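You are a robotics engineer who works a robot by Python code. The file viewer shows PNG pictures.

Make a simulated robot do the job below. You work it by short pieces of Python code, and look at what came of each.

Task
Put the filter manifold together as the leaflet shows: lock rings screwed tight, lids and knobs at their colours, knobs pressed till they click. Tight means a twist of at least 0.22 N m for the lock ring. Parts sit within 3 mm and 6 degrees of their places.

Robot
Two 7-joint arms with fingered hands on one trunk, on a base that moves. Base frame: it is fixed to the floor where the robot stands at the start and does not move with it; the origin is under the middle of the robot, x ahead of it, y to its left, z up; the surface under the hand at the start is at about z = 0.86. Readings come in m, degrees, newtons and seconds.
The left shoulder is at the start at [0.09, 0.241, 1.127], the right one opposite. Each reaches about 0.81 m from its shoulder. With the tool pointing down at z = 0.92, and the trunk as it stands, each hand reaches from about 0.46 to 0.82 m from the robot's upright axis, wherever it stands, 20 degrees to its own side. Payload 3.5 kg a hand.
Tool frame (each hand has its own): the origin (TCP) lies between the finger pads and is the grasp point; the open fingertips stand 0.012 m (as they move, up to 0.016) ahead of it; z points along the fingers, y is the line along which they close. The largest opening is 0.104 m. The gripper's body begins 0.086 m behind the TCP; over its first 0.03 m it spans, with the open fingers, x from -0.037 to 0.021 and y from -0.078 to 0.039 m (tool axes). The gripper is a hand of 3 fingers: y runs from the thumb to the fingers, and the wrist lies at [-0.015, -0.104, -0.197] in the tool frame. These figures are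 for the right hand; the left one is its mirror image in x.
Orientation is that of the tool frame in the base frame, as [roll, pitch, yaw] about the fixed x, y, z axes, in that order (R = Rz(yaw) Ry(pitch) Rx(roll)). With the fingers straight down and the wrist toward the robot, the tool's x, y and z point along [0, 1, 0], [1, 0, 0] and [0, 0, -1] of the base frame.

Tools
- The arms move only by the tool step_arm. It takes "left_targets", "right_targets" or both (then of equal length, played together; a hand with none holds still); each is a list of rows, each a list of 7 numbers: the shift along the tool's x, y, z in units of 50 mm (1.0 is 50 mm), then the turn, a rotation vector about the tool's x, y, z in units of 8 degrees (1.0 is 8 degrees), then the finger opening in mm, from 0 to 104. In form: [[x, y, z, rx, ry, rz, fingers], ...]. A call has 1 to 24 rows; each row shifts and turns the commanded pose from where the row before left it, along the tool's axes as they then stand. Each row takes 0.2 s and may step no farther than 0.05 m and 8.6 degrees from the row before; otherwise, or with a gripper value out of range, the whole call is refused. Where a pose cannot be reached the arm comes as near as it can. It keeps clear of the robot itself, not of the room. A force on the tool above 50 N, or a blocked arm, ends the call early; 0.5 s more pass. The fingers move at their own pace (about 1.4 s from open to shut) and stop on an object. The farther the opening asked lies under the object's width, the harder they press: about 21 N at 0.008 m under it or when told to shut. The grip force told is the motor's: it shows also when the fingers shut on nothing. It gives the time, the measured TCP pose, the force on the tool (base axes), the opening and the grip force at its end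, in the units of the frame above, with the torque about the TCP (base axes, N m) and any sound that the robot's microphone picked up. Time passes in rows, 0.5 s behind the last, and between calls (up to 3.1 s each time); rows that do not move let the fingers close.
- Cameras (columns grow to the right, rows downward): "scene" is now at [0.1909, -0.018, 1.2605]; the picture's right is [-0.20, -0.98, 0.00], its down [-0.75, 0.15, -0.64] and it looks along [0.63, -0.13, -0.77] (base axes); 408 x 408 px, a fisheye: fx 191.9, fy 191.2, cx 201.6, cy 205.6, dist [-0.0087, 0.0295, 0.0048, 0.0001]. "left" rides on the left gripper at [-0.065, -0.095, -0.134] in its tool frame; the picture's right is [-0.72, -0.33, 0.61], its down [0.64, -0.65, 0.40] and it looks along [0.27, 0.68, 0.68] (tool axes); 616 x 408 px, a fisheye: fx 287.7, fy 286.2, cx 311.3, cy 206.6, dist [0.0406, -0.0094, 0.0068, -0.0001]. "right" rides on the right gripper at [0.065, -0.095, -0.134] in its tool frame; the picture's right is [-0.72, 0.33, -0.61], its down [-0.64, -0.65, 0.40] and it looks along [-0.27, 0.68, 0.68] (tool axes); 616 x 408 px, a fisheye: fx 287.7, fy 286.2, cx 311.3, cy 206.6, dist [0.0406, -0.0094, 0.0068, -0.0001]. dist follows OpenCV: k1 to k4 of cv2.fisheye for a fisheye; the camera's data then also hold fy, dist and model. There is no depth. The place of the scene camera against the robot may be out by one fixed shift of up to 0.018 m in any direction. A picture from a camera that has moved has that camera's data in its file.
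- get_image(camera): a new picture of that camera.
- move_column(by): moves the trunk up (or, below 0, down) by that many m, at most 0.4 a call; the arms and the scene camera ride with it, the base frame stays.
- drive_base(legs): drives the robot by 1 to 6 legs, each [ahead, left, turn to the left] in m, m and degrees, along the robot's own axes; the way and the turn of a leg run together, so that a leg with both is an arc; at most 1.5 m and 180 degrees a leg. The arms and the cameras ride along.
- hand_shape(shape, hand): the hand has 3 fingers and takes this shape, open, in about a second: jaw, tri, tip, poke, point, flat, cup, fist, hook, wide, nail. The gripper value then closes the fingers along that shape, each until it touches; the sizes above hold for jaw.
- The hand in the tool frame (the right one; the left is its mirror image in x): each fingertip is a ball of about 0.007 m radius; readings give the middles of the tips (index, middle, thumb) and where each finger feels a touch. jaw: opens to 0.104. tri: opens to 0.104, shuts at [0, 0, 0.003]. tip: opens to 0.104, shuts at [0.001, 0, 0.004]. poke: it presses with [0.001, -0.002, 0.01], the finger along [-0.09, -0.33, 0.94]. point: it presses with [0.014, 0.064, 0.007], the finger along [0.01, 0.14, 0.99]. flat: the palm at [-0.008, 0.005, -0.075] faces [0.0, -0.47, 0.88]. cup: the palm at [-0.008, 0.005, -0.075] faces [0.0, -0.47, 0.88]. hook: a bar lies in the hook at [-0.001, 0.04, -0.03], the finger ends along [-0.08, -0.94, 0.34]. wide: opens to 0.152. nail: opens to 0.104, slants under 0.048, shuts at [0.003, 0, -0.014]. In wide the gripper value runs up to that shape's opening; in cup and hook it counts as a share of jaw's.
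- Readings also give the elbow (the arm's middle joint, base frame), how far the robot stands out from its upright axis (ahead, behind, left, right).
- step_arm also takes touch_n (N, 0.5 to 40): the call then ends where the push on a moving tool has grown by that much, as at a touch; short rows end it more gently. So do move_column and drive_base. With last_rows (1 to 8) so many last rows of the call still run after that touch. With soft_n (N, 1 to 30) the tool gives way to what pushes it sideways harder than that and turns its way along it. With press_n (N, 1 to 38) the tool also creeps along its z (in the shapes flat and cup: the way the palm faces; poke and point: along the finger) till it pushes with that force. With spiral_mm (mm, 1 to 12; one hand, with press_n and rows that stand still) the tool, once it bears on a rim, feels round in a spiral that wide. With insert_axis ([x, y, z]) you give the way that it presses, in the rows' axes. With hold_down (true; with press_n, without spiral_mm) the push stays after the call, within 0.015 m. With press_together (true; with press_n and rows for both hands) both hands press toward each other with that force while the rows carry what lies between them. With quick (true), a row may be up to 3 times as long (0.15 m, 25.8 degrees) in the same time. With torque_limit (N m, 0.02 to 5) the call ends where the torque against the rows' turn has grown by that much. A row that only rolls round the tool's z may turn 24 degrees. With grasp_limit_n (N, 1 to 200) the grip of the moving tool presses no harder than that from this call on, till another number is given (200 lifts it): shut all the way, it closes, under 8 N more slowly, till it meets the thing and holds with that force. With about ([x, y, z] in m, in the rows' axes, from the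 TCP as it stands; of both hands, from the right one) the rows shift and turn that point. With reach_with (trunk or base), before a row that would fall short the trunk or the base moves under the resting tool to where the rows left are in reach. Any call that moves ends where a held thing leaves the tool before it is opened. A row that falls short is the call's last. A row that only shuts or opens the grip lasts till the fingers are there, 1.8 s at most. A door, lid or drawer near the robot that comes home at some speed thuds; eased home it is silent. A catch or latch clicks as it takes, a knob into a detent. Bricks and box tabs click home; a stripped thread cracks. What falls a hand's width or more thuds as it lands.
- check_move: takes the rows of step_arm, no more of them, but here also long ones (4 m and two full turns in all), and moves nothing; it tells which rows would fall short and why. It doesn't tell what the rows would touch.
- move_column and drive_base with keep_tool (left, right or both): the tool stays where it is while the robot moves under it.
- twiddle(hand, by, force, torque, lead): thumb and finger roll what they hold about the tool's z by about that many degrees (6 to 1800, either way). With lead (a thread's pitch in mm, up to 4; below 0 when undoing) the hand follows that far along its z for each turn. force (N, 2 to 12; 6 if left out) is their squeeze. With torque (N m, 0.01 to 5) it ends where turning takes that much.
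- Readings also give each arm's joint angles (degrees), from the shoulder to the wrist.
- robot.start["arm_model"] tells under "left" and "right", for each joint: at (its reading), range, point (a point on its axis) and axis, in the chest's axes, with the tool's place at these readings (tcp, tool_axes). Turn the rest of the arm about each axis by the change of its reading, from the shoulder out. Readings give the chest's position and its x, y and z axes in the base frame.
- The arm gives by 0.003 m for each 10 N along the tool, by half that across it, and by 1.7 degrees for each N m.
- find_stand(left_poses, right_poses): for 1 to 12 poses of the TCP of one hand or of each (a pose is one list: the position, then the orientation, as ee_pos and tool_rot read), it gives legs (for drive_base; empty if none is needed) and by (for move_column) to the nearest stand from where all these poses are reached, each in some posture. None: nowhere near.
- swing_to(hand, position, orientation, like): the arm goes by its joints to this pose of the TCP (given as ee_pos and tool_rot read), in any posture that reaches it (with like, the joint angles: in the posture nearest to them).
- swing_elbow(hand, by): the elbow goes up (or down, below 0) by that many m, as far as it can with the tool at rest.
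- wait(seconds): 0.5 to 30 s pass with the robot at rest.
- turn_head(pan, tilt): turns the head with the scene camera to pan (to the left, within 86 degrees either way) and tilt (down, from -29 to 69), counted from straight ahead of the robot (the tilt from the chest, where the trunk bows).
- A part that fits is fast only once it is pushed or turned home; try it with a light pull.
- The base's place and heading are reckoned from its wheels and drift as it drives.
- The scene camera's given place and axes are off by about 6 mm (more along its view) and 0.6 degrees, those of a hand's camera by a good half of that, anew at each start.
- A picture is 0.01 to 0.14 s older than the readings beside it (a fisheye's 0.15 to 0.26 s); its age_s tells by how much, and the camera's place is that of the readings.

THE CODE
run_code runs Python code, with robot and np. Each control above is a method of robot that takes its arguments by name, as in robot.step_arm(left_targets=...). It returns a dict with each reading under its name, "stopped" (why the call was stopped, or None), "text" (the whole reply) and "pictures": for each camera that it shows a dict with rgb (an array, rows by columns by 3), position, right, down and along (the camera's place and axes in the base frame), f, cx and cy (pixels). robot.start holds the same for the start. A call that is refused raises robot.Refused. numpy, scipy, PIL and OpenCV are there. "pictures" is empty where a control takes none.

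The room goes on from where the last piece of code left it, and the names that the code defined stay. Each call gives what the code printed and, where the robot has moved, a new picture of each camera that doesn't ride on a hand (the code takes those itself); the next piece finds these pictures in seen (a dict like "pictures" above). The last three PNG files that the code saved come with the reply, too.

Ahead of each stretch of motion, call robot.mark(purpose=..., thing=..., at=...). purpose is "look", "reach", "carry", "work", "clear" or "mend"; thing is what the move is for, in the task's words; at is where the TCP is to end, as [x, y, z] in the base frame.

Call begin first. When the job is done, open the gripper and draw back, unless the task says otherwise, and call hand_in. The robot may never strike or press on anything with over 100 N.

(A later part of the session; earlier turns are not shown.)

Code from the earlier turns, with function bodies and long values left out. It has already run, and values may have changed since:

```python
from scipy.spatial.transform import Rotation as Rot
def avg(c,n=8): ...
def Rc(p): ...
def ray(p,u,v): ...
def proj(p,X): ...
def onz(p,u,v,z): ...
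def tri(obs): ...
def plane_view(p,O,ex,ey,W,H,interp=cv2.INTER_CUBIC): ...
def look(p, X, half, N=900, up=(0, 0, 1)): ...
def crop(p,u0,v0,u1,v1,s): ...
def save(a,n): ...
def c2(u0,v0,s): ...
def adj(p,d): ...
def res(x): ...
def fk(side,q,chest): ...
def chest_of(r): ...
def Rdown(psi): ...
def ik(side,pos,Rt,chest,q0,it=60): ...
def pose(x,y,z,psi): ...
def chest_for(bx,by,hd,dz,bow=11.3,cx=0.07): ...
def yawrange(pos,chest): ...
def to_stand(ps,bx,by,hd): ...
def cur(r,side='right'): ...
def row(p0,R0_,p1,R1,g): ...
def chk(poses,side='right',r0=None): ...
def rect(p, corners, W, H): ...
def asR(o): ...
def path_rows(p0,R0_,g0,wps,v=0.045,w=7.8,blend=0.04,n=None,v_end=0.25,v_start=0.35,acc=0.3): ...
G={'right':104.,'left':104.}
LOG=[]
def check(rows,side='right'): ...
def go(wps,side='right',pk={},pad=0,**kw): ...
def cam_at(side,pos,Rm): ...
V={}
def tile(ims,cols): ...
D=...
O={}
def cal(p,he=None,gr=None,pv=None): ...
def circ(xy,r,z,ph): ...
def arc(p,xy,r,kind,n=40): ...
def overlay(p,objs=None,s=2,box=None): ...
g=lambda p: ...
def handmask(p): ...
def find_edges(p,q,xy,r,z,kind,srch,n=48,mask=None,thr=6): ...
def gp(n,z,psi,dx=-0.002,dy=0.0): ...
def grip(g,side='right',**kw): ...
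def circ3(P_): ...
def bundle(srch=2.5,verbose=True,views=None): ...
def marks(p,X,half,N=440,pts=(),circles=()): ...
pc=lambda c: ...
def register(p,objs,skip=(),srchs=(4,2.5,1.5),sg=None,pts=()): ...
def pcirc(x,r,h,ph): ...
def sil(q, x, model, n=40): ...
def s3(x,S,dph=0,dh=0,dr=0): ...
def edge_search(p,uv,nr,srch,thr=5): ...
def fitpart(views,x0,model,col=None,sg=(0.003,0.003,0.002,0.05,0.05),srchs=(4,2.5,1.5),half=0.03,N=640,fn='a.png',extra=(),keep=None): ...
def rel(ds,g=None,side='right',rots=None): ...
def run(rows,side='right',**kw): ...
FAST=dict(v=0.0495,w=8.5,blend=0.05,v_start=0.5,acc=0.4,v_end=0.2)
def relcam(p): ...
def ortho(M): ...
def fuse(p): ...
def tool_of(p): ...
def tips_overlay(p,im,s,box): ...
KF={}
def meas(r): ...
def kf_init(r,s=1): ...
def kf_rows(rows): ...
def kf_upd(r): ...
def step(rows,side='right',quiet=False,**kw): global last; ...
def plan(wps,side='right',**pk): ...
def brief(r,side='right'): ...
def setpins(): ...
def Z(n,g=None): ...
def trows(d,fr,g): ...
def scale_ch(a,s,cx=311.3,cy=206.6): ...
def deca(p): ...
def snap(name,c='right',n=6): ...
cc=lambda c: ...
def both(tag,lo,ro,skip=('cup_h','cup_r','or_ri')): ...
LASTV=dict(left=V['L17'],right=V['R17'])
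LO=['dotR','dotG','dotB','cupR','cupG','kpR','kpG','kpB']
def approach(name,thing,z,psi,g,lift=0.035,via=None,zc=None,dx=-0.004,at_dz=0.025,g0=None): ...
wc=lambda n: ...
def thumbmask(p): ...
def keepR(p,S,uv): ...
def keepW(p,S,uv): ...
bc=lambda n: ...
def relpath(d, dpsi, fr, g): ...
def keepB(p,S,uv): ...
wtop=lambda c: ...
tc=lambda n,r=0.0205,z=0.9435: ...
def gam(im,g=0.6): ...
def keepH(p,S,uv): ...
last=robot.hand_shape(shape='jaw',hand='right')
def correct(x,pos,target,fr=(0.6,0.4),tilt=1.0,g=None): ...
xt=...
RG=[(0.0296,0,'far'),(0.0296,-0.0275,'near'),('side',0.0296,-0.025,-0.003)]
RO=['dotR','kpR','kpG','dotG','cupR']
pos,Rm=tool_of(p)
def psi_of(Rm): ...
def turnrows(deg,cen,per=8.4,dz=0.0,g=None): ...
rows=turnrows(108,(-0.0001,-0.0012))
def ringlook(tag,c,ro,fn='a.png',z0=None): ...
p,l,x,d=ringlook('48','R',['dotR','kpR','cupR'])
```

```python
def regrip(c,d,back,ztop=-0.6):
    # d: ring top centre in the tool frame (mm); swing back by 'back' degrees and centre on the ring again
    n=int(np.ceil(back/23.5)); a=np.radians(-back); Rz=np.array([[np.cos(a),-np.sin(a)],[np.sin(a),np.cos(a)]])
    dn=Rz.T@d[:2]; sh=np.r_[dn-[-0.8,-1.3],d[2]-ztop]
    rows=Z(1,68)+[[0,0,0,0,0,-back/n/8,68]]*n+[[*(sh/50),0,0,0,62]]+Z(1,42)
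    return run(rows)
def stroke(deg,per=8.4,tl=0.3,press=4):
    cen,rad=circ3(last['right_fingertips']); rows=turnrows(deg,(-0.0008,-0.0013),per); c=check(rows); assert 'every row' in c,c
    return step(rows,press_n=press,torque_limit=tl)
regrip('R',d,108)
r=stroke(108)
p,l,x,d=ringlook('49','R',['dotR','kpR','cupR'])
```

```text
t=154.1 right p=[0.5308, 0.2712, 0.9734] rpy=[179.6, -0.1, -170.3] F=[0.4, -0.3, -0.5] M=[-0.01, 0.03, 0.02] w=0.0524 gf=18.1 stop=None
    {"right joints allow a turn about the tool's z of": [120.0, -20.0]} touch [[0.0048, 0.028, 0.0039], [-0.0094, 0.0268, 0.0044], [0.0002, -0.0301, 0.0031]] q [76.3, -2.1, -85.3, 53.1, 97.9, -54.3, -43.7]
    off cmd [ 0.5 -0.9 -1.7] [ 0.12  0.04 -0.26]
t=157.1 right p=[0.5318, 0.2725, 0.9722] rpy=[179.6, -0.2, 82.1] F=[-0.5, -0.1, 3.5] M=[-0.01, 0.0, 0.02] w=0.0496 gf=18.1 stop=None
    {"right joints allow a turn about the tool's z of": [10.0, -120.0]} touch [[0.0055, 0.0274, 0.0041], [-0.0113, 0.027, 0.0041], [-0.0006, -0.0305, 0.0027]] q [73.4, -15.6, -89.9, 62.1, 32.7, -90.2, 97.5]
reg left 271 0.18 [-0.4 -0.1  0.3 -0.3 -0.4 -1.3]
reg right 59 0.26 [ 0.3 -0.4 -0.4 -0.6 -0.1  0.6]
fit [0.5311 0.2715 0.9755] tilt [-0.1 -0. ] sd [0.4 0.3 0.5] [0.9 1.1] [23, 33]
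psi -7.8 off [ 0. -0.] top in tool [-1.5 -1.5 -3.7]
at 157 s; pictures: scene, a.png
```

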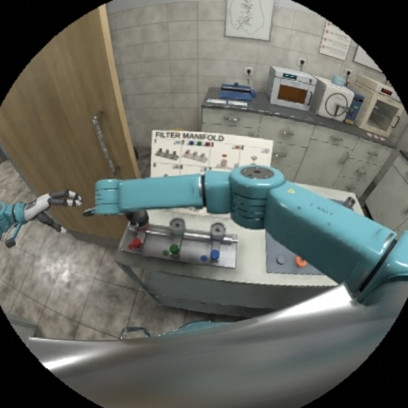

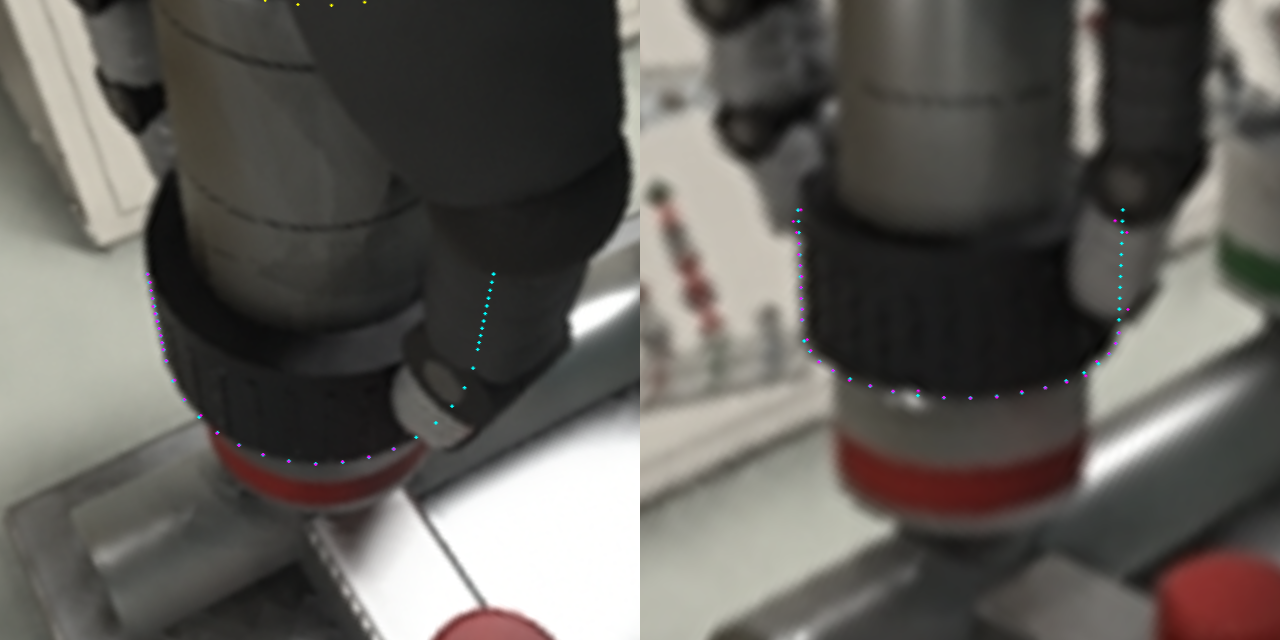

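```python
def ringlook(tag,c,ro,fn='a.png',z0=None):
    p,l=both(tag,LO,ro); pos,Rm=tool_of(p)
    x=fitpart([p,l],np.r_[O['cup'+c]['xy'],z0 or pos[2]+0.002,0,0],RG[1:],None,sg=(0.0005,0.0005,0.003,0.004,0.004),half=0.06,keep=keepR,extra=[(O['cup'+c]['xy'],0.021,1.036)],srchs=(3,2,1.5),fn=fn)
    d=Rm.T@(x[:3]-pos)*1000
    print('psi',round(psi_of(Rm),1),'off',((x[:2]-O['cup'+c]['xy'])*1000).round(1),'top in tool',d.round(1)); return p,l,x,d
for k in range(2):
    regrip('R',d,108,ztop=-0.3)
    r=stroke(108)
    p,l,x,d=ringlook(f'50{k}','R',['dotR','kpR','cupR'])
    if r['stopped'] or r.get('heard'): break
```

```text
t=160.8 right p=[0.528, 0.2721, 0.9727] rpy=[179.8, 0.2, -170.0] F=[-0.8, 1.2, 1.0] M=[0.03, 0.01, 0.04] w=0.0525 gf=18.2 stop=None
    {"right joints allow a turn about the tool's z of": [120.0, -20.0]} touch [[0.0049, 0.0279, 0.0039], [-0.0102, 0.0283, 0.0042], [-0.0005, -0.0309, 0.0029]] q [77.5, -1.9, -88.0, 53.7, 99.9, -52.9, -43.6]
    off cmd [-0.6 -0.9 -1.5] [ 0.01  0.29 -0.2 ]
t=163.9 right p=[0.5317, 0.2706, 0.9728] rpy=[179.4, 0.2, 82.0] F=[-0.9, 3.1, 3.0] M=[0.06, 0.1, 0.02] w=0.051 gf=18.4 stop=None
    {"right joints allow a turn about the tool's z of": [10.0, -120.0]} touch [[0.0064, 0.0275, 0.0039], [-0.0095, 0.0273, 0.0032], [-0.0006, -0.0321, 0.0031]] q [75.9, -16.0, -93.4, 61.4, 37.0, -88.9, 99.4]
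reg left 274 0.19 [-0.3  0.3  0.1 -0.3 -0.4 -1.1]
reg right 90 0.23 [-0.4  0.2  0.2  0.2  1.9  1.8]
fit [0.531  0.2706 0.9745] tilt [-0.1 -0. ] sd [0.2 0.2 0.4] [0.2 0.2] [23, 40]
psi -8.0 off [-0. -1.] top in tool [-1.5 -0.7 -0.8]
t=167.9 right p=[0.5299, 0.2706, 0.9705] rpy=[-179.6, 0.3, -170.2] F=[-0.2, -0.2, -0.1] M=[0.01, 0.0, -0.01] w=0.0521 gf=18.5 stop=None
    {"right joints allow a turn about the tool's z of": [120.0, -20.0]} touch [[0.0051, 0.0289, 0.0041], [-0.0093, 0.0299, 0.0039], [-0.0003, -0.029, 0.0038]] q [76.6, -2.5, -86.7, 52.5, 98.5, -53.8, -44.1]
    off cmd [-0.3 -0.7 -2.4] [-0.08  0.16 -0.1 ]
t=171.2 right p=[0.5328, 0.2717, 0.9692] rpy=[-179.8, 0.1, 82.0] F=[-2.5, -0.2, 3.1] M=[-0.02, -0.04, 0.05] w=0.0491 gf=18.3 stop=None
    {"right joints allow a turn about the tool's z of": [10.0, -120.0]} touch [[0.0046, 0.0271, 0.004], [-0.0085, 0.027, 0.0041], [-0.0008, -0.0306, 0.0026]] q [74.4, -15.9, -91.7, 60.7, 35.4, -88.8, 98.0]
reg left 273 0.18 [-0.4  0.6  0.2 -0.7 -0.1 -1.4]
reg right 92 0.21 [-0.5  0.1  0.4  0.9  0.6 -0.2]
fit [0.5312 0.2717 0.9739] tilt [-0. -0.] sd [0.2 0.2 0.3] [0.2 0.2] [22, 34]
psi -8.0 off [0.1 0.2] top in tool [-0.8 -1.1 -4. ]
at 171 s; pictures: scene, a.png
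```

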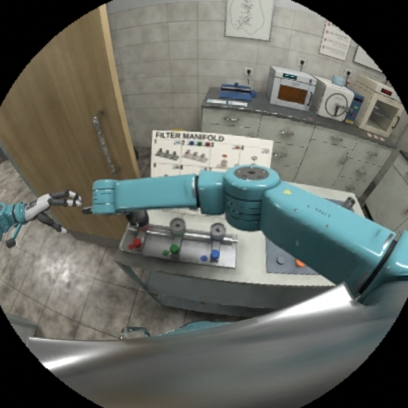

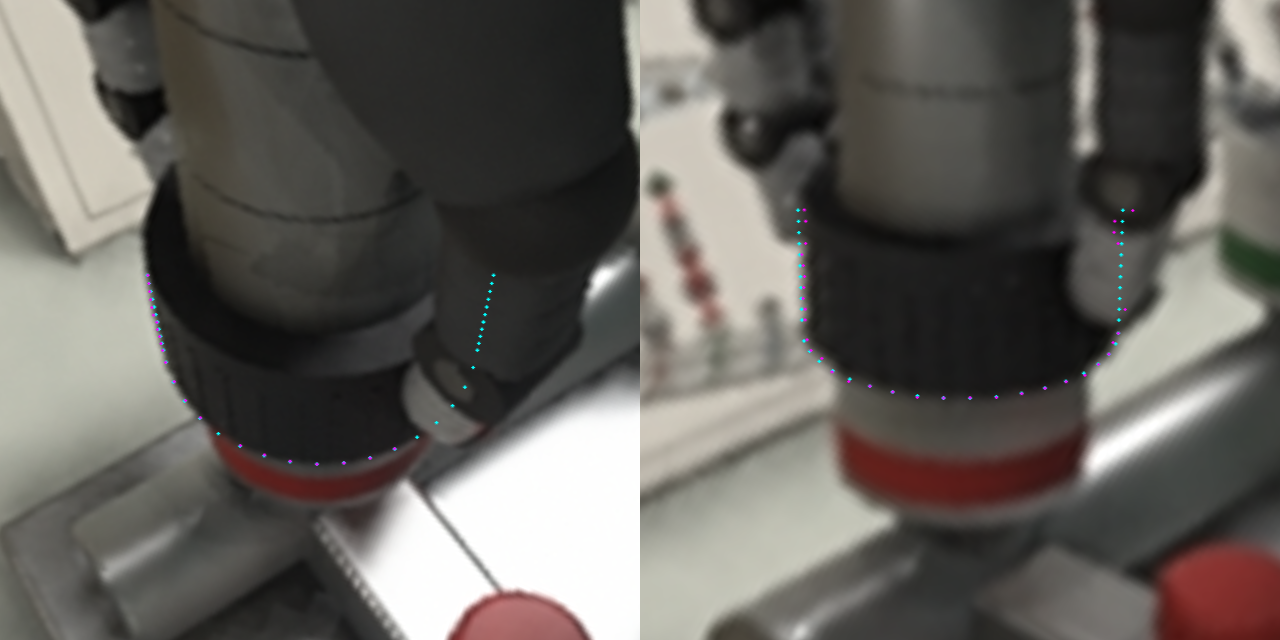

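```python
for k in range(2):
    regrip('R',d,108,ztop=1.0)
    r=stroke(108)
    p,l,x,d=ringlook(f'51{k}','R',['dotR','kpR','cupR'])
    if r['stopped'] or r.get('heard'): break
save(look(cal(l),np.r_[O['cupR']['xy'],1.0],0.09,1000),'b.png')
```

```text
t=176.2 right p=[0.5294, 0.2697, 0.9702] rpy=[-179.7, -0.7, -170.4] F=[0.1, 0.2, 0.2] M=[0.01, 0.04, -0.02] w=0.0503 gf=17.9 stop=None
    {"right joints allow a turn about the tool's z of": [120.0, -10.0]} touch [[0.0062, 0.0286, 0.0037], [-0.01, 0.0286, 0.0041], [0.0003, -0.0291, 0.0023]] q [77.1, -2.8, -87.7, 51.7, 100.5, -53.8, -44.5]
    off cmd [-1.8 -2.6 -2.4] [-0.37  0.39 -0.29]
t=179.2 right p=[0.5311, 0.2726, 0.97] rpy=[-179.9, -0.9, 82.2] F=[-2.0, 1.1, 3.4] M=[0.02, 0.04, 0.03] w=0.0503 gf=18.1 stop=None
    {"right joints allow a turn about the tool's z of": [10.0, -120.0]} touch [[0.0059, 0.0285, 0.0039], [-0.0105, 0.0261, 0.0046], [0.0011, -0.03, 0.0026]] q [75.5, -15.1, -93.5, 62.3, 37.0, -87.8, 100.1]
reg left 272 0.18 [-0.3  0.7  0.1 -0.9  0.7 -1. ]
reg right 75 0.27 [-1.7 -2.3  0.3 -3.5  2.6 -0.2]
fit [0.5309 0.2714 0.9728] tilt [-0. -0.] sd [0.3 0.3 0.4] [0.2 0.2] [7, 37]
psi -7.8 off [-0.2 -0.1] top in tool [ 1.6  1.1 -2.7]
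t=182.8 right p=[0.5332, 0.2723, 0.9705] rpy=[179.3, 0.0, -170.2] F=[-1.0, -0.9, -0.4] M=[-0.01, 0.0, 0.02] w=0.0517 gf=17.7 stop=None
    {"right joints allow a turn about the tool's z of": [120.0, -10.0]} touch [[0.0054, 0.0289, 0.004], [-0.0102, 0.0262, 0.0032], [0.0001, -0.0301, 0.0033]] q [76.7, -2.6, -87.0, 51.4, 100.6, -53.0, -45.6]
    off cmd [ 0.3 -1.8 -1.5] [-0.17  0.21 -0.4 ]
t=185.8 right p=[0.5346, 0.2702, 0.969] rpy=[179.1, -0.4, 81.8] F=[-5.0, -7.6, 2.2] M=[0.0, -0.02, 0.06] w=0.0489 gf=18.3 stop=None
    {"right joints allow a turn about the tool's z of": [10.0, -120.0]} touch [[0.0046, 0.0249, 0.0039], [-0.0105, 0.0235, 0.0031], [-0.0021, -0.0331, 0.0032]] q [74.7, -15.5, -92.6, 61.7, 35.0, -88.7, 99.2]
reg left 271 0.18 [-0.8  0.8 -0.2 -0.3  1.2 -2. ]
reg right 53 0.34 [ 0.1 -0.5 -0.5 -0.6 -0.2 -0.2]
fit [0.5311 0.2714 0.972 ] tilt [-0. -0.] sd [0.2 0.2 0.3] [0.2 0.2] [24, 35]
psi -8.1 off [-0.  -0.2] top in tool [ 0.6 -3.7 -3.1]
at 186 s; pictures: scene, a.png, b.png
```

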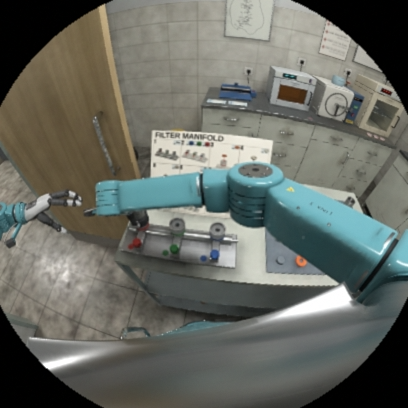

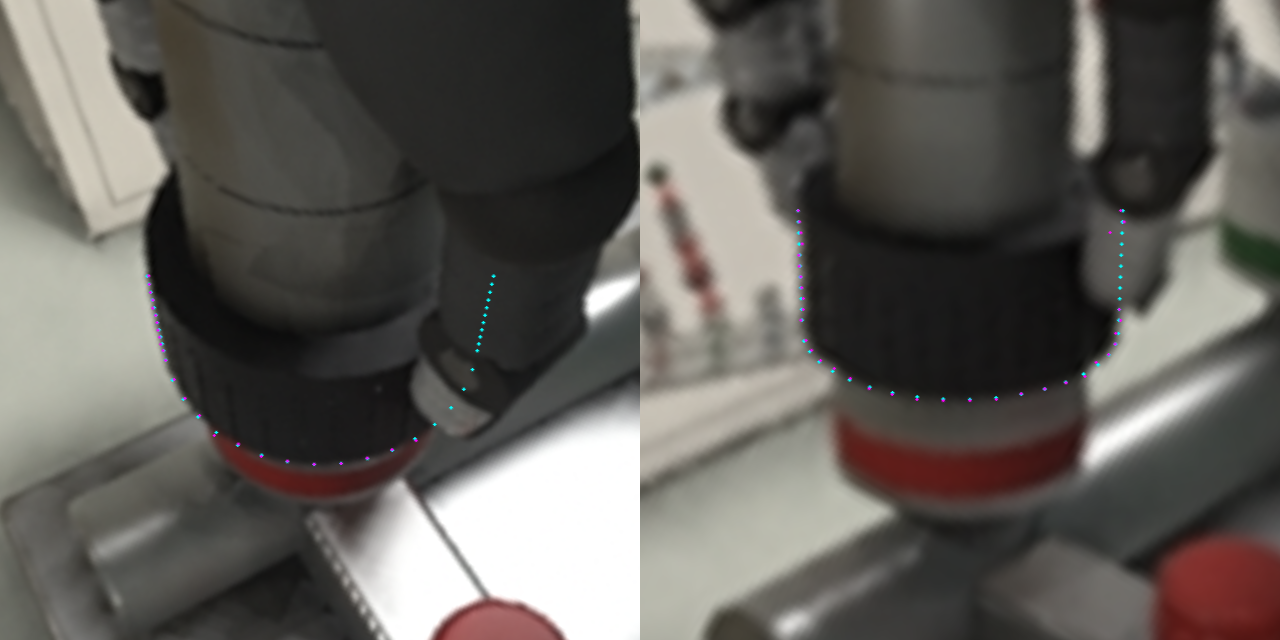

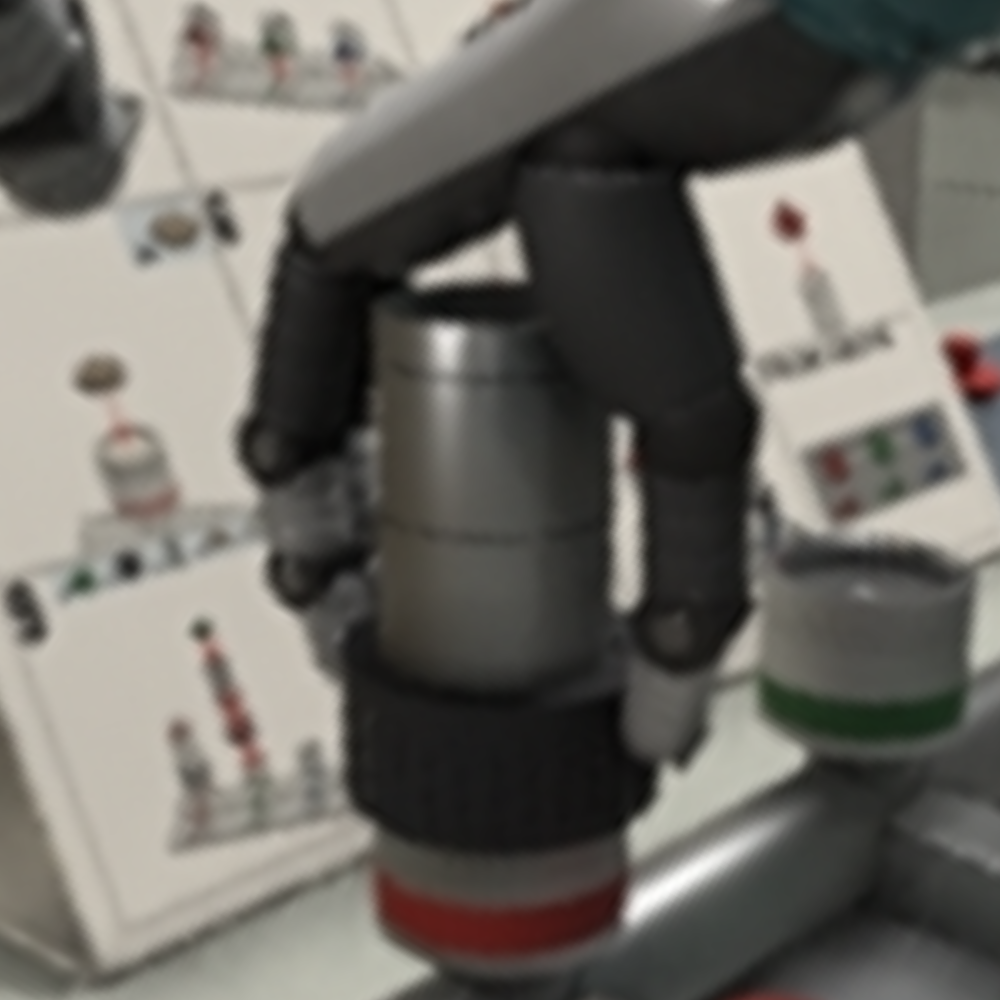

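```python
def step(rows,side='right',quiet=False,**kw):
    global last
    r=robot.step_arm(**{side+'_targets':rows},**kw); last=r; G[side]=rows[-1][6]; LOG.append(r['text'])
    if not quiet: brief(r,side)
    if side=='right':
        Fz=np.array(r.get('right_mean force',r['right_wrist_force']))
        if r['stopped']:
            kf_init(r,3); KF['p']=KF['p']-Fz*[0.00015,0.00015,0.0004]*(np.linalg.norm(Fz)>2)
        elif 'press_n' in kw:
            kf_rows(rows); KF['p'][2]=meas(r)[0][2]-Fz[2]*0.0004; KF['P'][2,2]+=0.0015**2
        else:
            kf_rows(rows)
            if np.linalg.norm(Fz)<2:
                z=kf_upd(r)
                if not quiet: print('    off cmd',(z[:3]*1000).round(1),np.degrees(z[3:]).round(2))
    return r
CEN=(-0.0008,-0.0012)
def regrip(c,psi,ztcp,opened=False):
    p,Rm=KF['p'],KF['R']; back=(psi-psi_of(Rm)+90)%360-90; n=int(np.ceil(back/23.5))
    R1=Rm@Rot.from_euler('z',-back,degrees=True).as_matrix()
    rows=([] if opened else Z(1,68))+[[0,0,0,0,0,-back/n/8,68]]*n+[row(p,R1,gp('cup'+c,ztcp,psi,*CEN),Rdown(psi),62)]+Z(1,42)
    return run(rows)
def turnrows(deg,cen,per=8.4,dz=0.0,g=None):
    p,Rm=KF['p'].copy(),KF['R']; n=int(np.ceil(abs(deg)/per)); c=p+Rm@np.array([cen[0],cen[1],0]); rows=[]
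    Rz=Rot.from_euler('z',-deg/n,degrees=True).as_matrix()
    for i in range(n):
        p1=c+Rz@(p-c)+[0,0,dz/n]; c=c+[0,0,dz/n]; R1=Rz@Rm; rows.append(row(p,Rm,p1,R1,G['right'] if g is None else g)); p,Rm=p1,R1
    return rows
def stroke(deg,per=8.4,tl=0.3,press=3):
    rows=turnrows(deg,CEN,per); c=check(rows); assert 'every row' in c,c
    return step(rows,press_n=press,torque_limit=tl)
def ringz(tag,c,z0,fn='a.png'):
    l=snap('L'+tag,'left'); l['pv']=LASTV['left']['pv'].copy(); register(l,LO,skip=('cup_h','cup_r')); LASTV['left']=l
    x=fitpart([l],np.r_[O['cup'+c]['xy'],z0,0,0],RG[1:],None,sg=(0.0002,0.0002,0.003,0.002,0.002),half=0.07,extra=[(O['cup'+c]['xy'],0.021,1.036)],srchs=(2,1.5),fn=fn,N=800)
    return x[2]
grip(68); kf_init(last,1.5)
zr=0.972
regrip('R',100,zr+0.0003,opened=True)
r=stroke(108); zr=ringz('52','R',zr-0.0009)
```

```text
t=187.8 right p=[0.5357, 0.2706, 0.9685] rpy=[179.2, -0.3, 82.0] F=[-1.82, -1.76, 1.19] M=[-0.01, 0.01, -0.01] w=0.0708 gf=0.0 stop=None
    {"right joints allow a turn about the tool's z of": [10.0, -120.0]} touch [None, None, [0.006, -0.0225, -0.068]] q [74.6, -15.6, -92.6, 61.5, 34.9, -88.6, 99.1]
t=190.5 right p=[0.5314, 0.2722, 0.9699] rpy=[-179.5, -0.2, -170.4] F=[-0.6, -4.3, 0.1] M=[-0.01, 0.0, -0.02] w=0.0519 gf=17.8 stop=None
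    {"right joints allow a turn about the tool's z of": [120.0, -10.0]} touch [[0.0044, 0.0284, 0.004], [-0.01, 0.0273, 0.0031], [-0.0007, -0.0311, 0.0022]] q [76.3, -3.2, -85.6, 51.2, 97.9, -54.7, -44.2]
t=193.5 right p=[0.5315, 0.2727, 0.9688] rpy=[-179.7, 0.3, 81.9] F=[-2.9, -4.1, 2.3] M=[-0.05, -0.01, 0.01] w=0.0498 gf=18.3 stop=None
    {"right joints allow a turn about the tool's z of": [10.0, -120.0]} touch [[0.0049, 0.027, 0.003], [-0.0114, 0.0269, 0.0027], [-0.0024, -0.0311, 0.002]] q [73.9, -16.3, -90.7, 60.0, 34.5, -89.2, 97.2]
reg left 270 0.18 [-1.   0.6 -0.2 -0.5  1.5 -1.9]
fit [0.531  0.2715 0.9712] tilt [-0. -0.] sd [0.2 0.2 0.3] [0.1 0.1] [35]
at 193 s; pictures: scene, a.png
```

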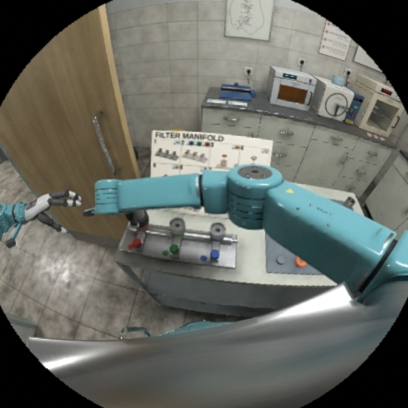

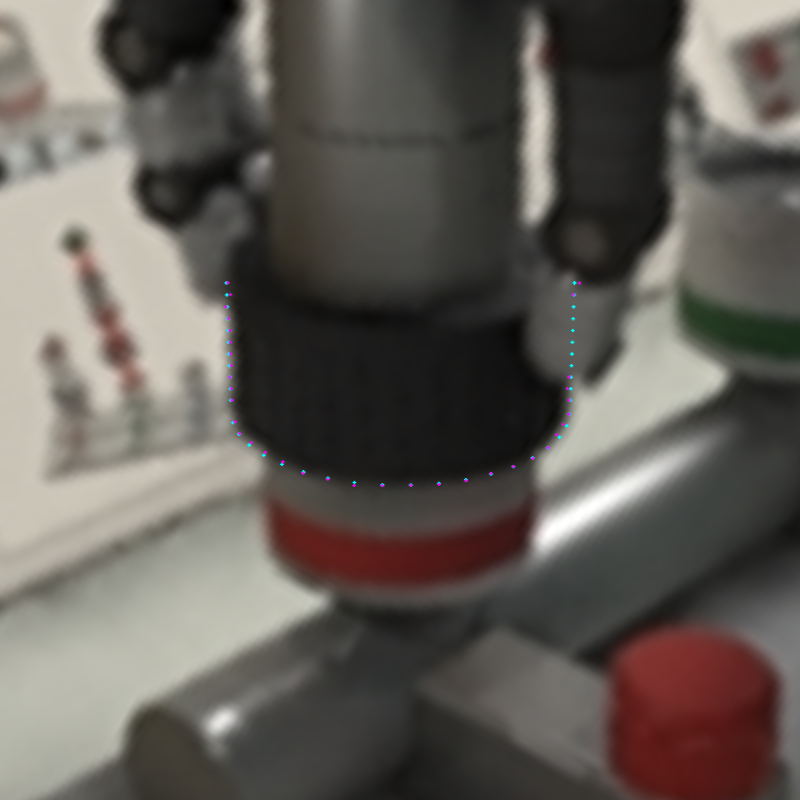

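```python
CEN=(-0.0008,-0.0003)
def Rlean(psi,a): return Rdown(psi)@Rot.from_euler('x',-a,degrees=True).as_matrix()
def regrip(c,psi,ztcp,lean=2.0,lift=0.003,g=42):
    p,Rm=KF['p'],KF['R']; back=(psi-psi_of(Rm)+90)%360-90; n=int(np.ceil(back/23.5))
    R1=Rm@Rot.from_euler('z',-back,degrees=True).as_matrix(); p1=p+[0,0,lift]
    rows=Z(1,68)+([row(p,Rm,p1,Rm,68)] if lift else [])+[[0,0,0,0,0,-back/n/8,68]]*n+[row(p1,R1,gp('cup'+c,ztcp,psi,*CEN),Rlean(psi,lean),64)]+Z(1,g)
    return run(rows)
for k in range(3):
    regrip('R',100,zr+0.0015)
    r=stroke(108); zr=ringz(f'53{k}','R',zr-0.0009)
    if r['stopped'] or r.get('heard'): break
```

```text
t=197.6 right p=[0.5321, 0.2712, 0.9724] rpy=[178.3, -0.2, -170.5] F=[-1.0, -2.6, 0.2] M=[-0.05, -0.03, 0.03] w=0.0505 gf=18.6 stop=None
    {"right joints allow a turn about the tool's z of": [120.0, -20.0]} touch [[0.0042, 0.0292, 0.0042], [-0.0092, 0.0279, 0.0032], [0.0002, -0.0308, 0.0028]] q [76.4, -1.4, -86.4, 53.4, 100.2, -52.7, -44.9]
t=200.7 right p=[0.5322, 0.2724, 0.9718] rpy=[178.2, 0.1, 82.0] F=[-3.3, -2.2, 1.2] M=[0.0, 0.08, 0.03] w=0.0497 gf=18.2 stop=None
    {"right joints allow a turn about the tool's z of": [10.0, -120.0]} touch [[0.0037, 0.0288, 0.0035], [-0.0098, 0.028, 0.004], [-0.001, -0.0296, 0.0023]] q [73.5, -16.2, -91.0, 61.8, 32.2, -90.5, 98.3]
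reg left 273 0.19 [-1.   0.9 -0.4 -0.2  1.4 -1.3]
fit [0.531  0.2715 0.9703] tilt [-0. -0.] sd [0.2 0.2 0.3] [0.1 0.1] [35]
t=204.9 right p=[0.5318, 0.2711, 0.9704] rpy=[178.2, 0.0, -170.4] F=[0.5, 1.1, -0.6] M=[0.04, 0.0, -0.05] w=0.0503 gf=17.7 stop=None
    {"right joints allow a turn about the tool's z of": [120.0, -20.0]} touch [[0.0058, 0.0277, 0.0041], [-0.0096, 0.0265, 0.0028], [-0.0005, -0.0305, 0.0029]] q [75.9, -1.5, -85.5, 53.2, 99.2, -52.8, -45.1]
    off cmd [ 1.7 -0.3 -1.1] [-0.18 -0.08 -0.44]
t=207.7 right p=[0.5329, 0.2707, 0.9707] rpy=[178.0, 0.1, 114.2] F=[-0.1, -2.3, -0.4] M=[-0.01, 0.04, 0.34] w=0.0491 gf=18.1 stop=stopped in row 10 (right hand): the torque grew by the amount asked; the commanded pose is now the measured one
    {"right joints allow a turn about the tool's z of": [40.0, -90.0]} touch [[0.0067, 0.0264, 0.005], [-0.01, 0.0252, 0.0041], [-0.0025, -0.0316, 0.0036]] q [75.7, -3.3, -93.4, 77.2, 35.0, -71.4, 75.9]
reg left 272 0.19 [-0.3  0.7 -0.4  0.2 -0.  -1.4]
fit [0.531  0.2715 0.9697] tilt [-0.  0.] sd [0.2 0.2 0.3] [0.1 0.1] [41]
at 208 s; pictures: scene, a.png
```

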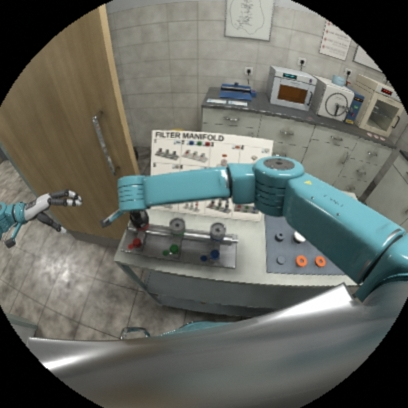

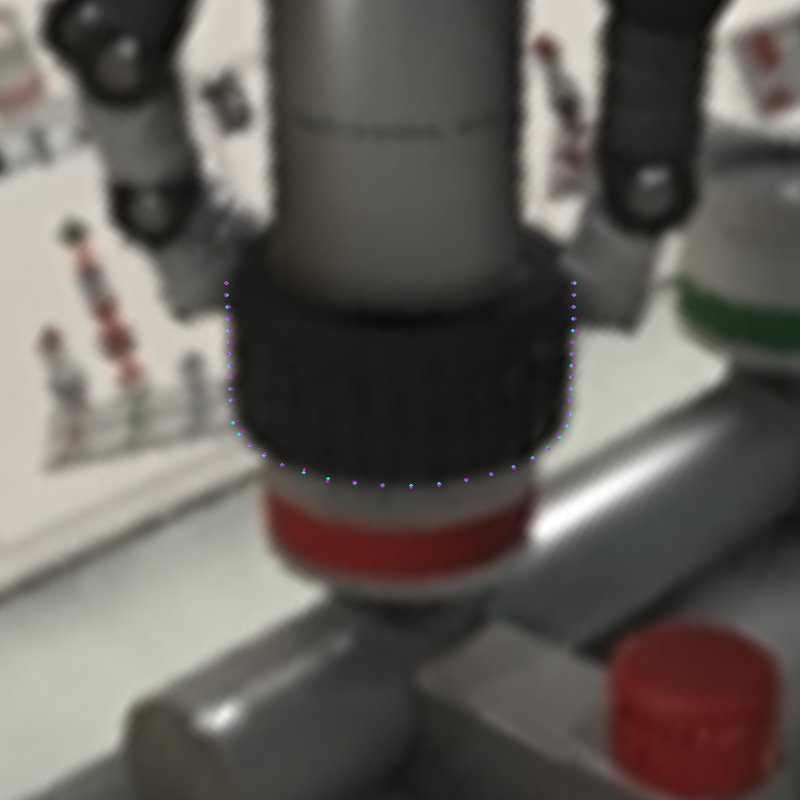

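```python
robot.mark(purpose='clear',thing='lock ring',at=[0.532,0.271,1.07])
grip(68)
p0=KF['p']; t=gp('lidR',0.915,10,-0.0025)
rows,ps_=plan([(p0+[0,0,0.115],KF['R'],68),((0.515,0.10,1.06),22,55),((0.53,-0.20,1.0),15,36),(t+[-0.012,0.012,0.045],10,36),(t,10,36)],**{**FAST,'blend':0.03}); print(len(rows)); print(np.array([q[0] for q in ps_]).round(3)[:6])
robot.mark(purpose='reach',thing='red lid',at=(t-[0,0,0.026]).tolist())
run(rows+Z(2,36))
p=snap('R54'); register(p,['lidR','lidG','br1','lidB','wh2'],srchs=(5,3,1.5)); pos,Rm=tool_of(p)
d=Rm.T@(np.r_[O['lidR']['xy'],D['lid_z']]-pos)*1000; print('disc top in tool',d)
save(overlay(p,[n for n in O if not O[n].get('gone')]),'b.png')
lc=lambda n:[(O[n]['xy'],0.023,0.8772),(O[n]['xy'],0.023,0.8735),(O[n]['xy'],0.009,0.8772),(O[n]['xy'],0.009,0.893),(O[n]['xy'],0.0175,0.8665)]
save(tile([marks(V[v],np.r_[O[n]['xy'],0.878],0.03,660,circles=lc(n)) for v,n in [('R54','lidR'),('R27','lidG'),('R4','lidR'),('R12','lidR')]],2),'c.png')
```

```text
t=209.0 right p=[0.532, 0.2717, 0.9701] rpy=[178.2, 0.2, 113.7] F=[0.3, -0.95, 0.15] M=[0.0, 0.01, -0.02] w=0.0679 gf=0.1 stop=None
    {"right joints allow a turn about the tool's z of": [40.0, -90.0]} touch None q [75.6, -3.6, -93.3, 76.9, 35.0, -71.8, 76.3]
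    off cmd [-0.8  0.6 -0.6] [-0.1   0.16 -0.54]
18
[[0.534 0.272 0.995]
 [0.534 0.272 1.039]
 [0.532 0.256 1.081]
 [0.527 0.207 1.076]
 [0.521 0.158 1.069]
 [0.517 0.11  1.061]]
t=213.1 right p=[0.6577, -0.3333, 0.9148] rpy=[179.8, -0.1, 99.6] F=[0.35, 0.1, -0.62] M=[0.0, 0.03, 0.02] w=0.0347 gf=0.1 stop=None
    {"right joints allow a turn about the tool's z of": [0.0, 0.0]} touch None q [69.3, 69.6, -92.8, 74.9, 79.7, -26.1, 12.8]
    off cmd [-6.5 -2.   0.2] [ 0.12 -0.2  -0.47]
reg right 102 0.3 [ 1.2  0.1  0.3  1.4 -1.1 -2.4]
disc top in tool [-2.43008363  5.31814586 37.52159338]
at 213 s; pictures: scene, b.png, c.png
```

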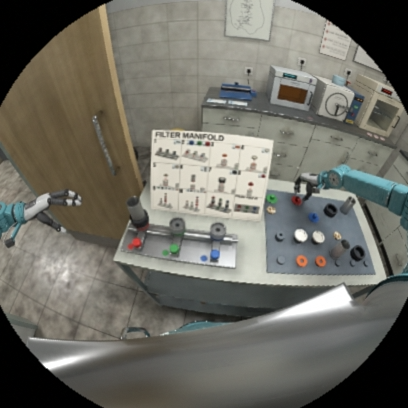

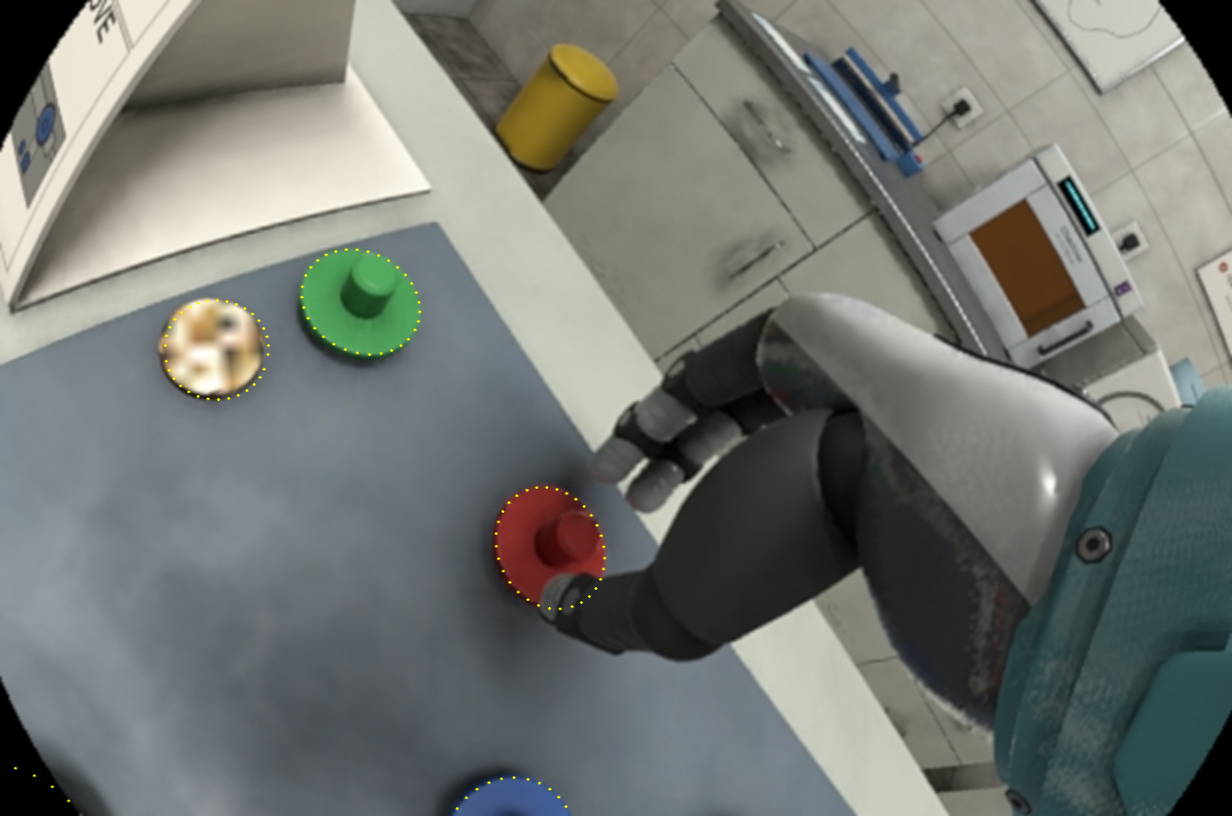

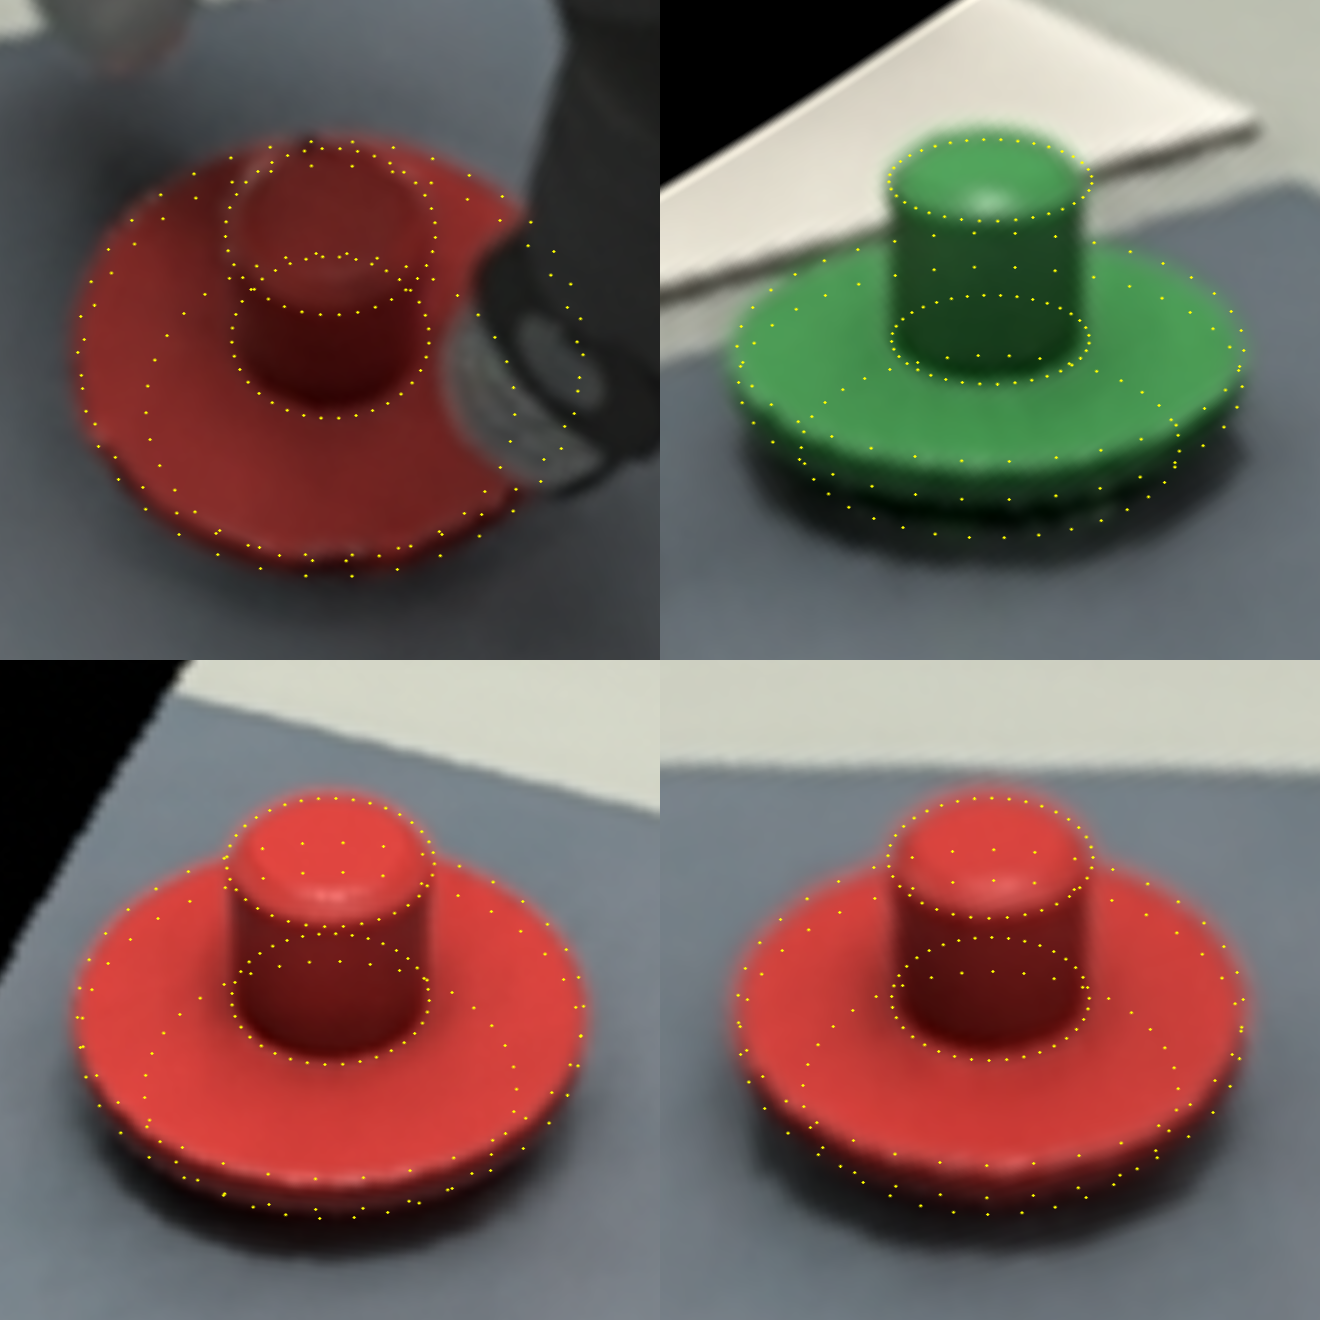

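```python
run(trows((0.2,5.3,24.0),[0.5,0.35,0.15],32)+Z(1,4),grasp_limit_n=14)
c,rad=circ3(last['right_fingertips']); print(last['right_fingertips'],c,rad); assert 0.012<rad<0.018
p0=KF['p']; t=gp('cupR',1.036+0.006+0.010+0.024-0.006,35,c[0],c[1])
rows,ps_=plan([(p0+[-0.01,0.005,0.06],12,4),((0.53,-0.2,1.01),22,4),((0.51,0.08,1.08),30,4),(t+[-0.002,-0.02,0.014],35,4),(t,35,4)],**{**FAST,'v_start':0.3}); print(len(rows),check(rows))
robot.mark(purpose='carry',thing='red lid',at=[0.53,0.273,1.053])
run(rows+Z(2)); c,rad=circ3(last['right_fingertips']); print(t,c,rad)
p,l=both('55',LO,['dotR','kpR','kpG','dotG']); pos,Rm=tool_of(p)
LD=[(0.0232,0,'far'),(0.0232,-0.004,'near'),(0.009,0.0165,'far'),('side',0.009,0.008,0.015),(0.0175,-0.0105,'near')]
def keepL(p,S,uv): return keepR(p,S,uv)&((S[:,0]!=0.0175)&(S[:,0]!=0.009) if p['cam']=='right' else S[:,1]!=-0.004)
ttop=lambda c:[(O['cup'+c]['xy'],0.021,1.0362)]
x=fitpart([p,l],np.r_[pos+Rm@[c[0],c[1],0.0135],0,0],LD,'R',sg=(0.002,0.002,0.002,0.05,0.05),half=0.04,keep=keepL,extra=ttop('R'),srchs=(4,2.5,1.5))
print('need',(O['cupR']['xy']-x[:2])*1000,'in tool',Rm.T@(x[:3]-pos)*1000)
```

```text
t=215.8 right p=[0.6659, -0.3316, 0.8902] rpy=[179.8, 0.0, 99.6] F=[-0.2, -0.4, 0.8] M=[0.01, -0.03, 0.0] w=0.0111 gf=10.1 stop=None
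    {"right joints allow a turn about the tool's z of": [0.0, 0.0]} touch [[0.0024, 0.0059, 0.0042], [-0.0087, 0.007, 0.0037], [-0.0015, -0.0092, 0.002]] q [66.6, 65.9, -92.7, 69.7, 82.0, -23.3, 10.2]
    off cmd [ 1.5  1.  -0.3] [ 0.06 -0.11  0.03]
[[0.0062, 0.0088, 0.0037], [-0.0115, 0.0111, 0.0037], [0.0009, -0.0135, 0.0019]] [-0.00401468 -0.00055212] 0.01384925256857774
17 every row is in reach
t=219.9 right p=[0.5326, 0.2748, 1.0679] rpy=[-179.8, 0.0, 124.7] F=[0.38, 0.03, -0.47] M=[-0.03, 0.01, 0.02] w=0.01 gf=9.7 stop=None
    {"right joints allow a turn about the tool's z of": [60.0, -80.0]} touch [[0.003, 0.0052, 0.0029], [-0.009, 0.0079, 0.005], [-0.0024, -0.0087, 0.0033]] q [86.2, -0.6, -86.4, 81.5, 50.3, -73.0, 61.1]
    off cmd [ 4.  -0.2 -1.4] [-0.1   0.17 -0.34]
[0.52923586 0.27514841 1.07      ] [-0.00498047 -0.00102124] 0.013763314349752519
reg left 276 0.19 [-0.4  0.5 -0.2  0.8 -0.5 -1.4]
reg right 90 0.16 [ 0.2  1.1 -0.1  2.2 -0.2  0.5]
fit [0.5351 0.2727 1.0553] tilt [0.8 1. ] sd [0.2 0.2 0.2] [0.9 0.8] [20, 36]
need [-3.97457744 -1.11551908] in tool [-4.41107918 -0.92451754 12.82352352]
at 220 s; pictures: scene, a.png
```

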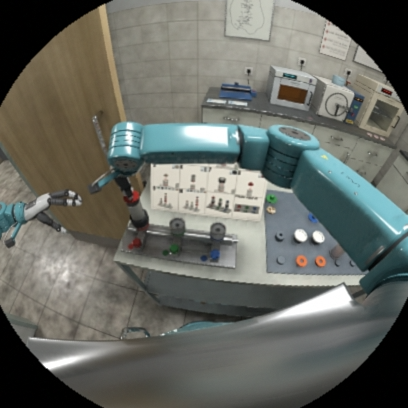

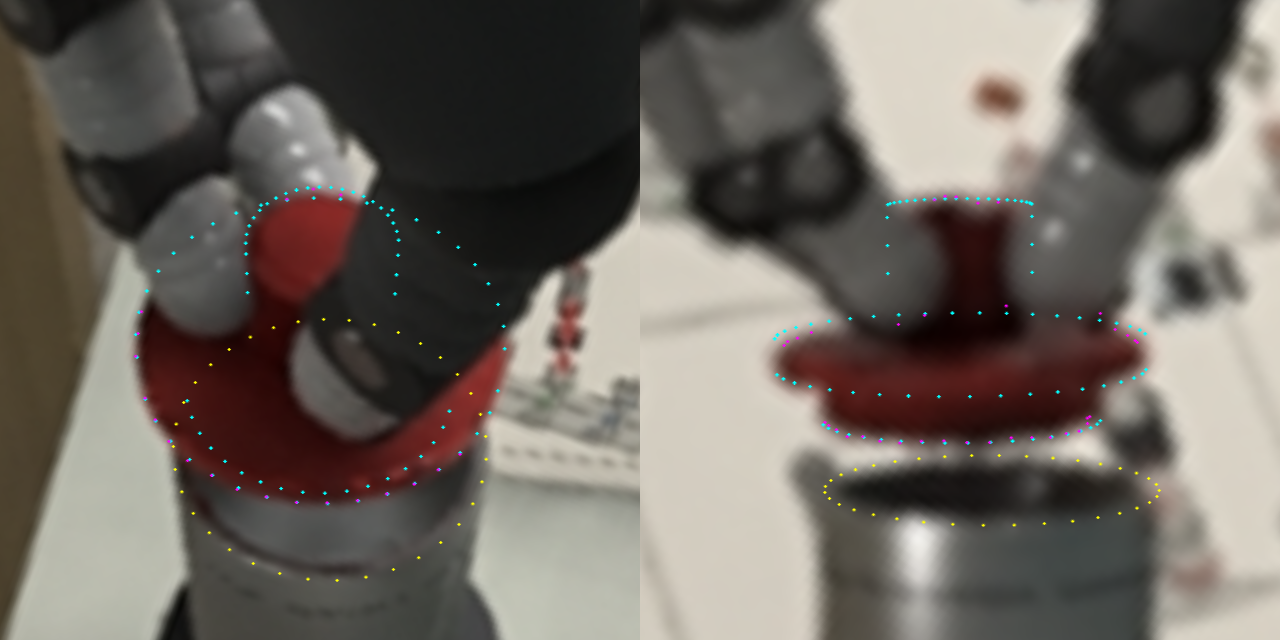

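```python
O['lidR']['gone']=True
run(rel([(-0.0025,-0.0008,-0.002),(-0.001,-0.0003,-0.003)]+[(0,0,-0.0025)]*6),touch_n=3)
robot.mark(purpose='work',thing='red lid',at=[0.529,0.2737,1.052])
step(Z(5),press_n=7)
p,l=both('56',LO,['dotR','kpR','kpG','dotG']); pos,Rm=tool_of(p)
x=fitpart([p,l],np.r_[pos+Rm@[-0.0044,-0.001,0.0128],0,0],LD[:4],'R',sg=(0.002,0.002,0.002,0.05,0.05),half=0.04,keep=keepR,extra=ttop('R'),srchs=(4,2.5,1.5))
print('need',(O['cupR']['xy']-x[:2])*1000,'in tool',Rm.T@(x[:3]-pos)*1000)
```

```text
t=221.7 right p=[0.5278, 0.2752, 1.0578] rpy=[-179.8, 0.0, 124.7] F=[1.5, -0.3, 1.0] M=[0.04, 0.03, 0.01] w=0.0111 gf=11.8 stop=stopped in row 6 (right hand): the force on the tool changed by as much as was asked; the commanded pose now lies on the row's line, as far along as the tool got
    {"right joints allow a turn about the tool's z of": [60.0, -90.0]} touch [[0.0032, 0.0047, 0.0038], [-0.0083, 0.0074, 0.0036], [-0.0019, -0.0081, 0.0029]] q [85.0, -0.4, -87.0, 82.8, 48.8, -73.0, 62.3]
t=223.1 right p=[0.5287, 0.2754, 1.0531] rpy=[-179.9, 0.0, 124.7] F=[2.65, -0.05, 2.13] M=[-0.03, -0.08, -0.01] w=0.0103 gf=13.8 stop=None
    {"right joints allow a turn about the tool's z of": [60.0, -90.0]} touch [[0.0021, 0.0054, 0.003], [-0.0089, 0.0082, 0.0038], [-0.0021, -0.0081, 0.0022]] q [84.4, -0.4, -87.4, 82.7, 48.1, -72.5, 62.5]
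reg left 273 0.19 [-0.4  0.4 -0.3  0.5 -0.3 -1.5]
reg right 88 0.16 [-0.5  0.2 -0.   0.3  1.1 -0.1]
fit [0.5309 0.2715 1.0405] tilt [-0.1  0. ] sd [0.2 0.2 0.2] [0.6 0.6] [37, 29]
need [0.17082472 0.05473397] in tool [-5.10558137 -0.623486   12.30953878]
at 223 s; pictures: scene, a.png
```

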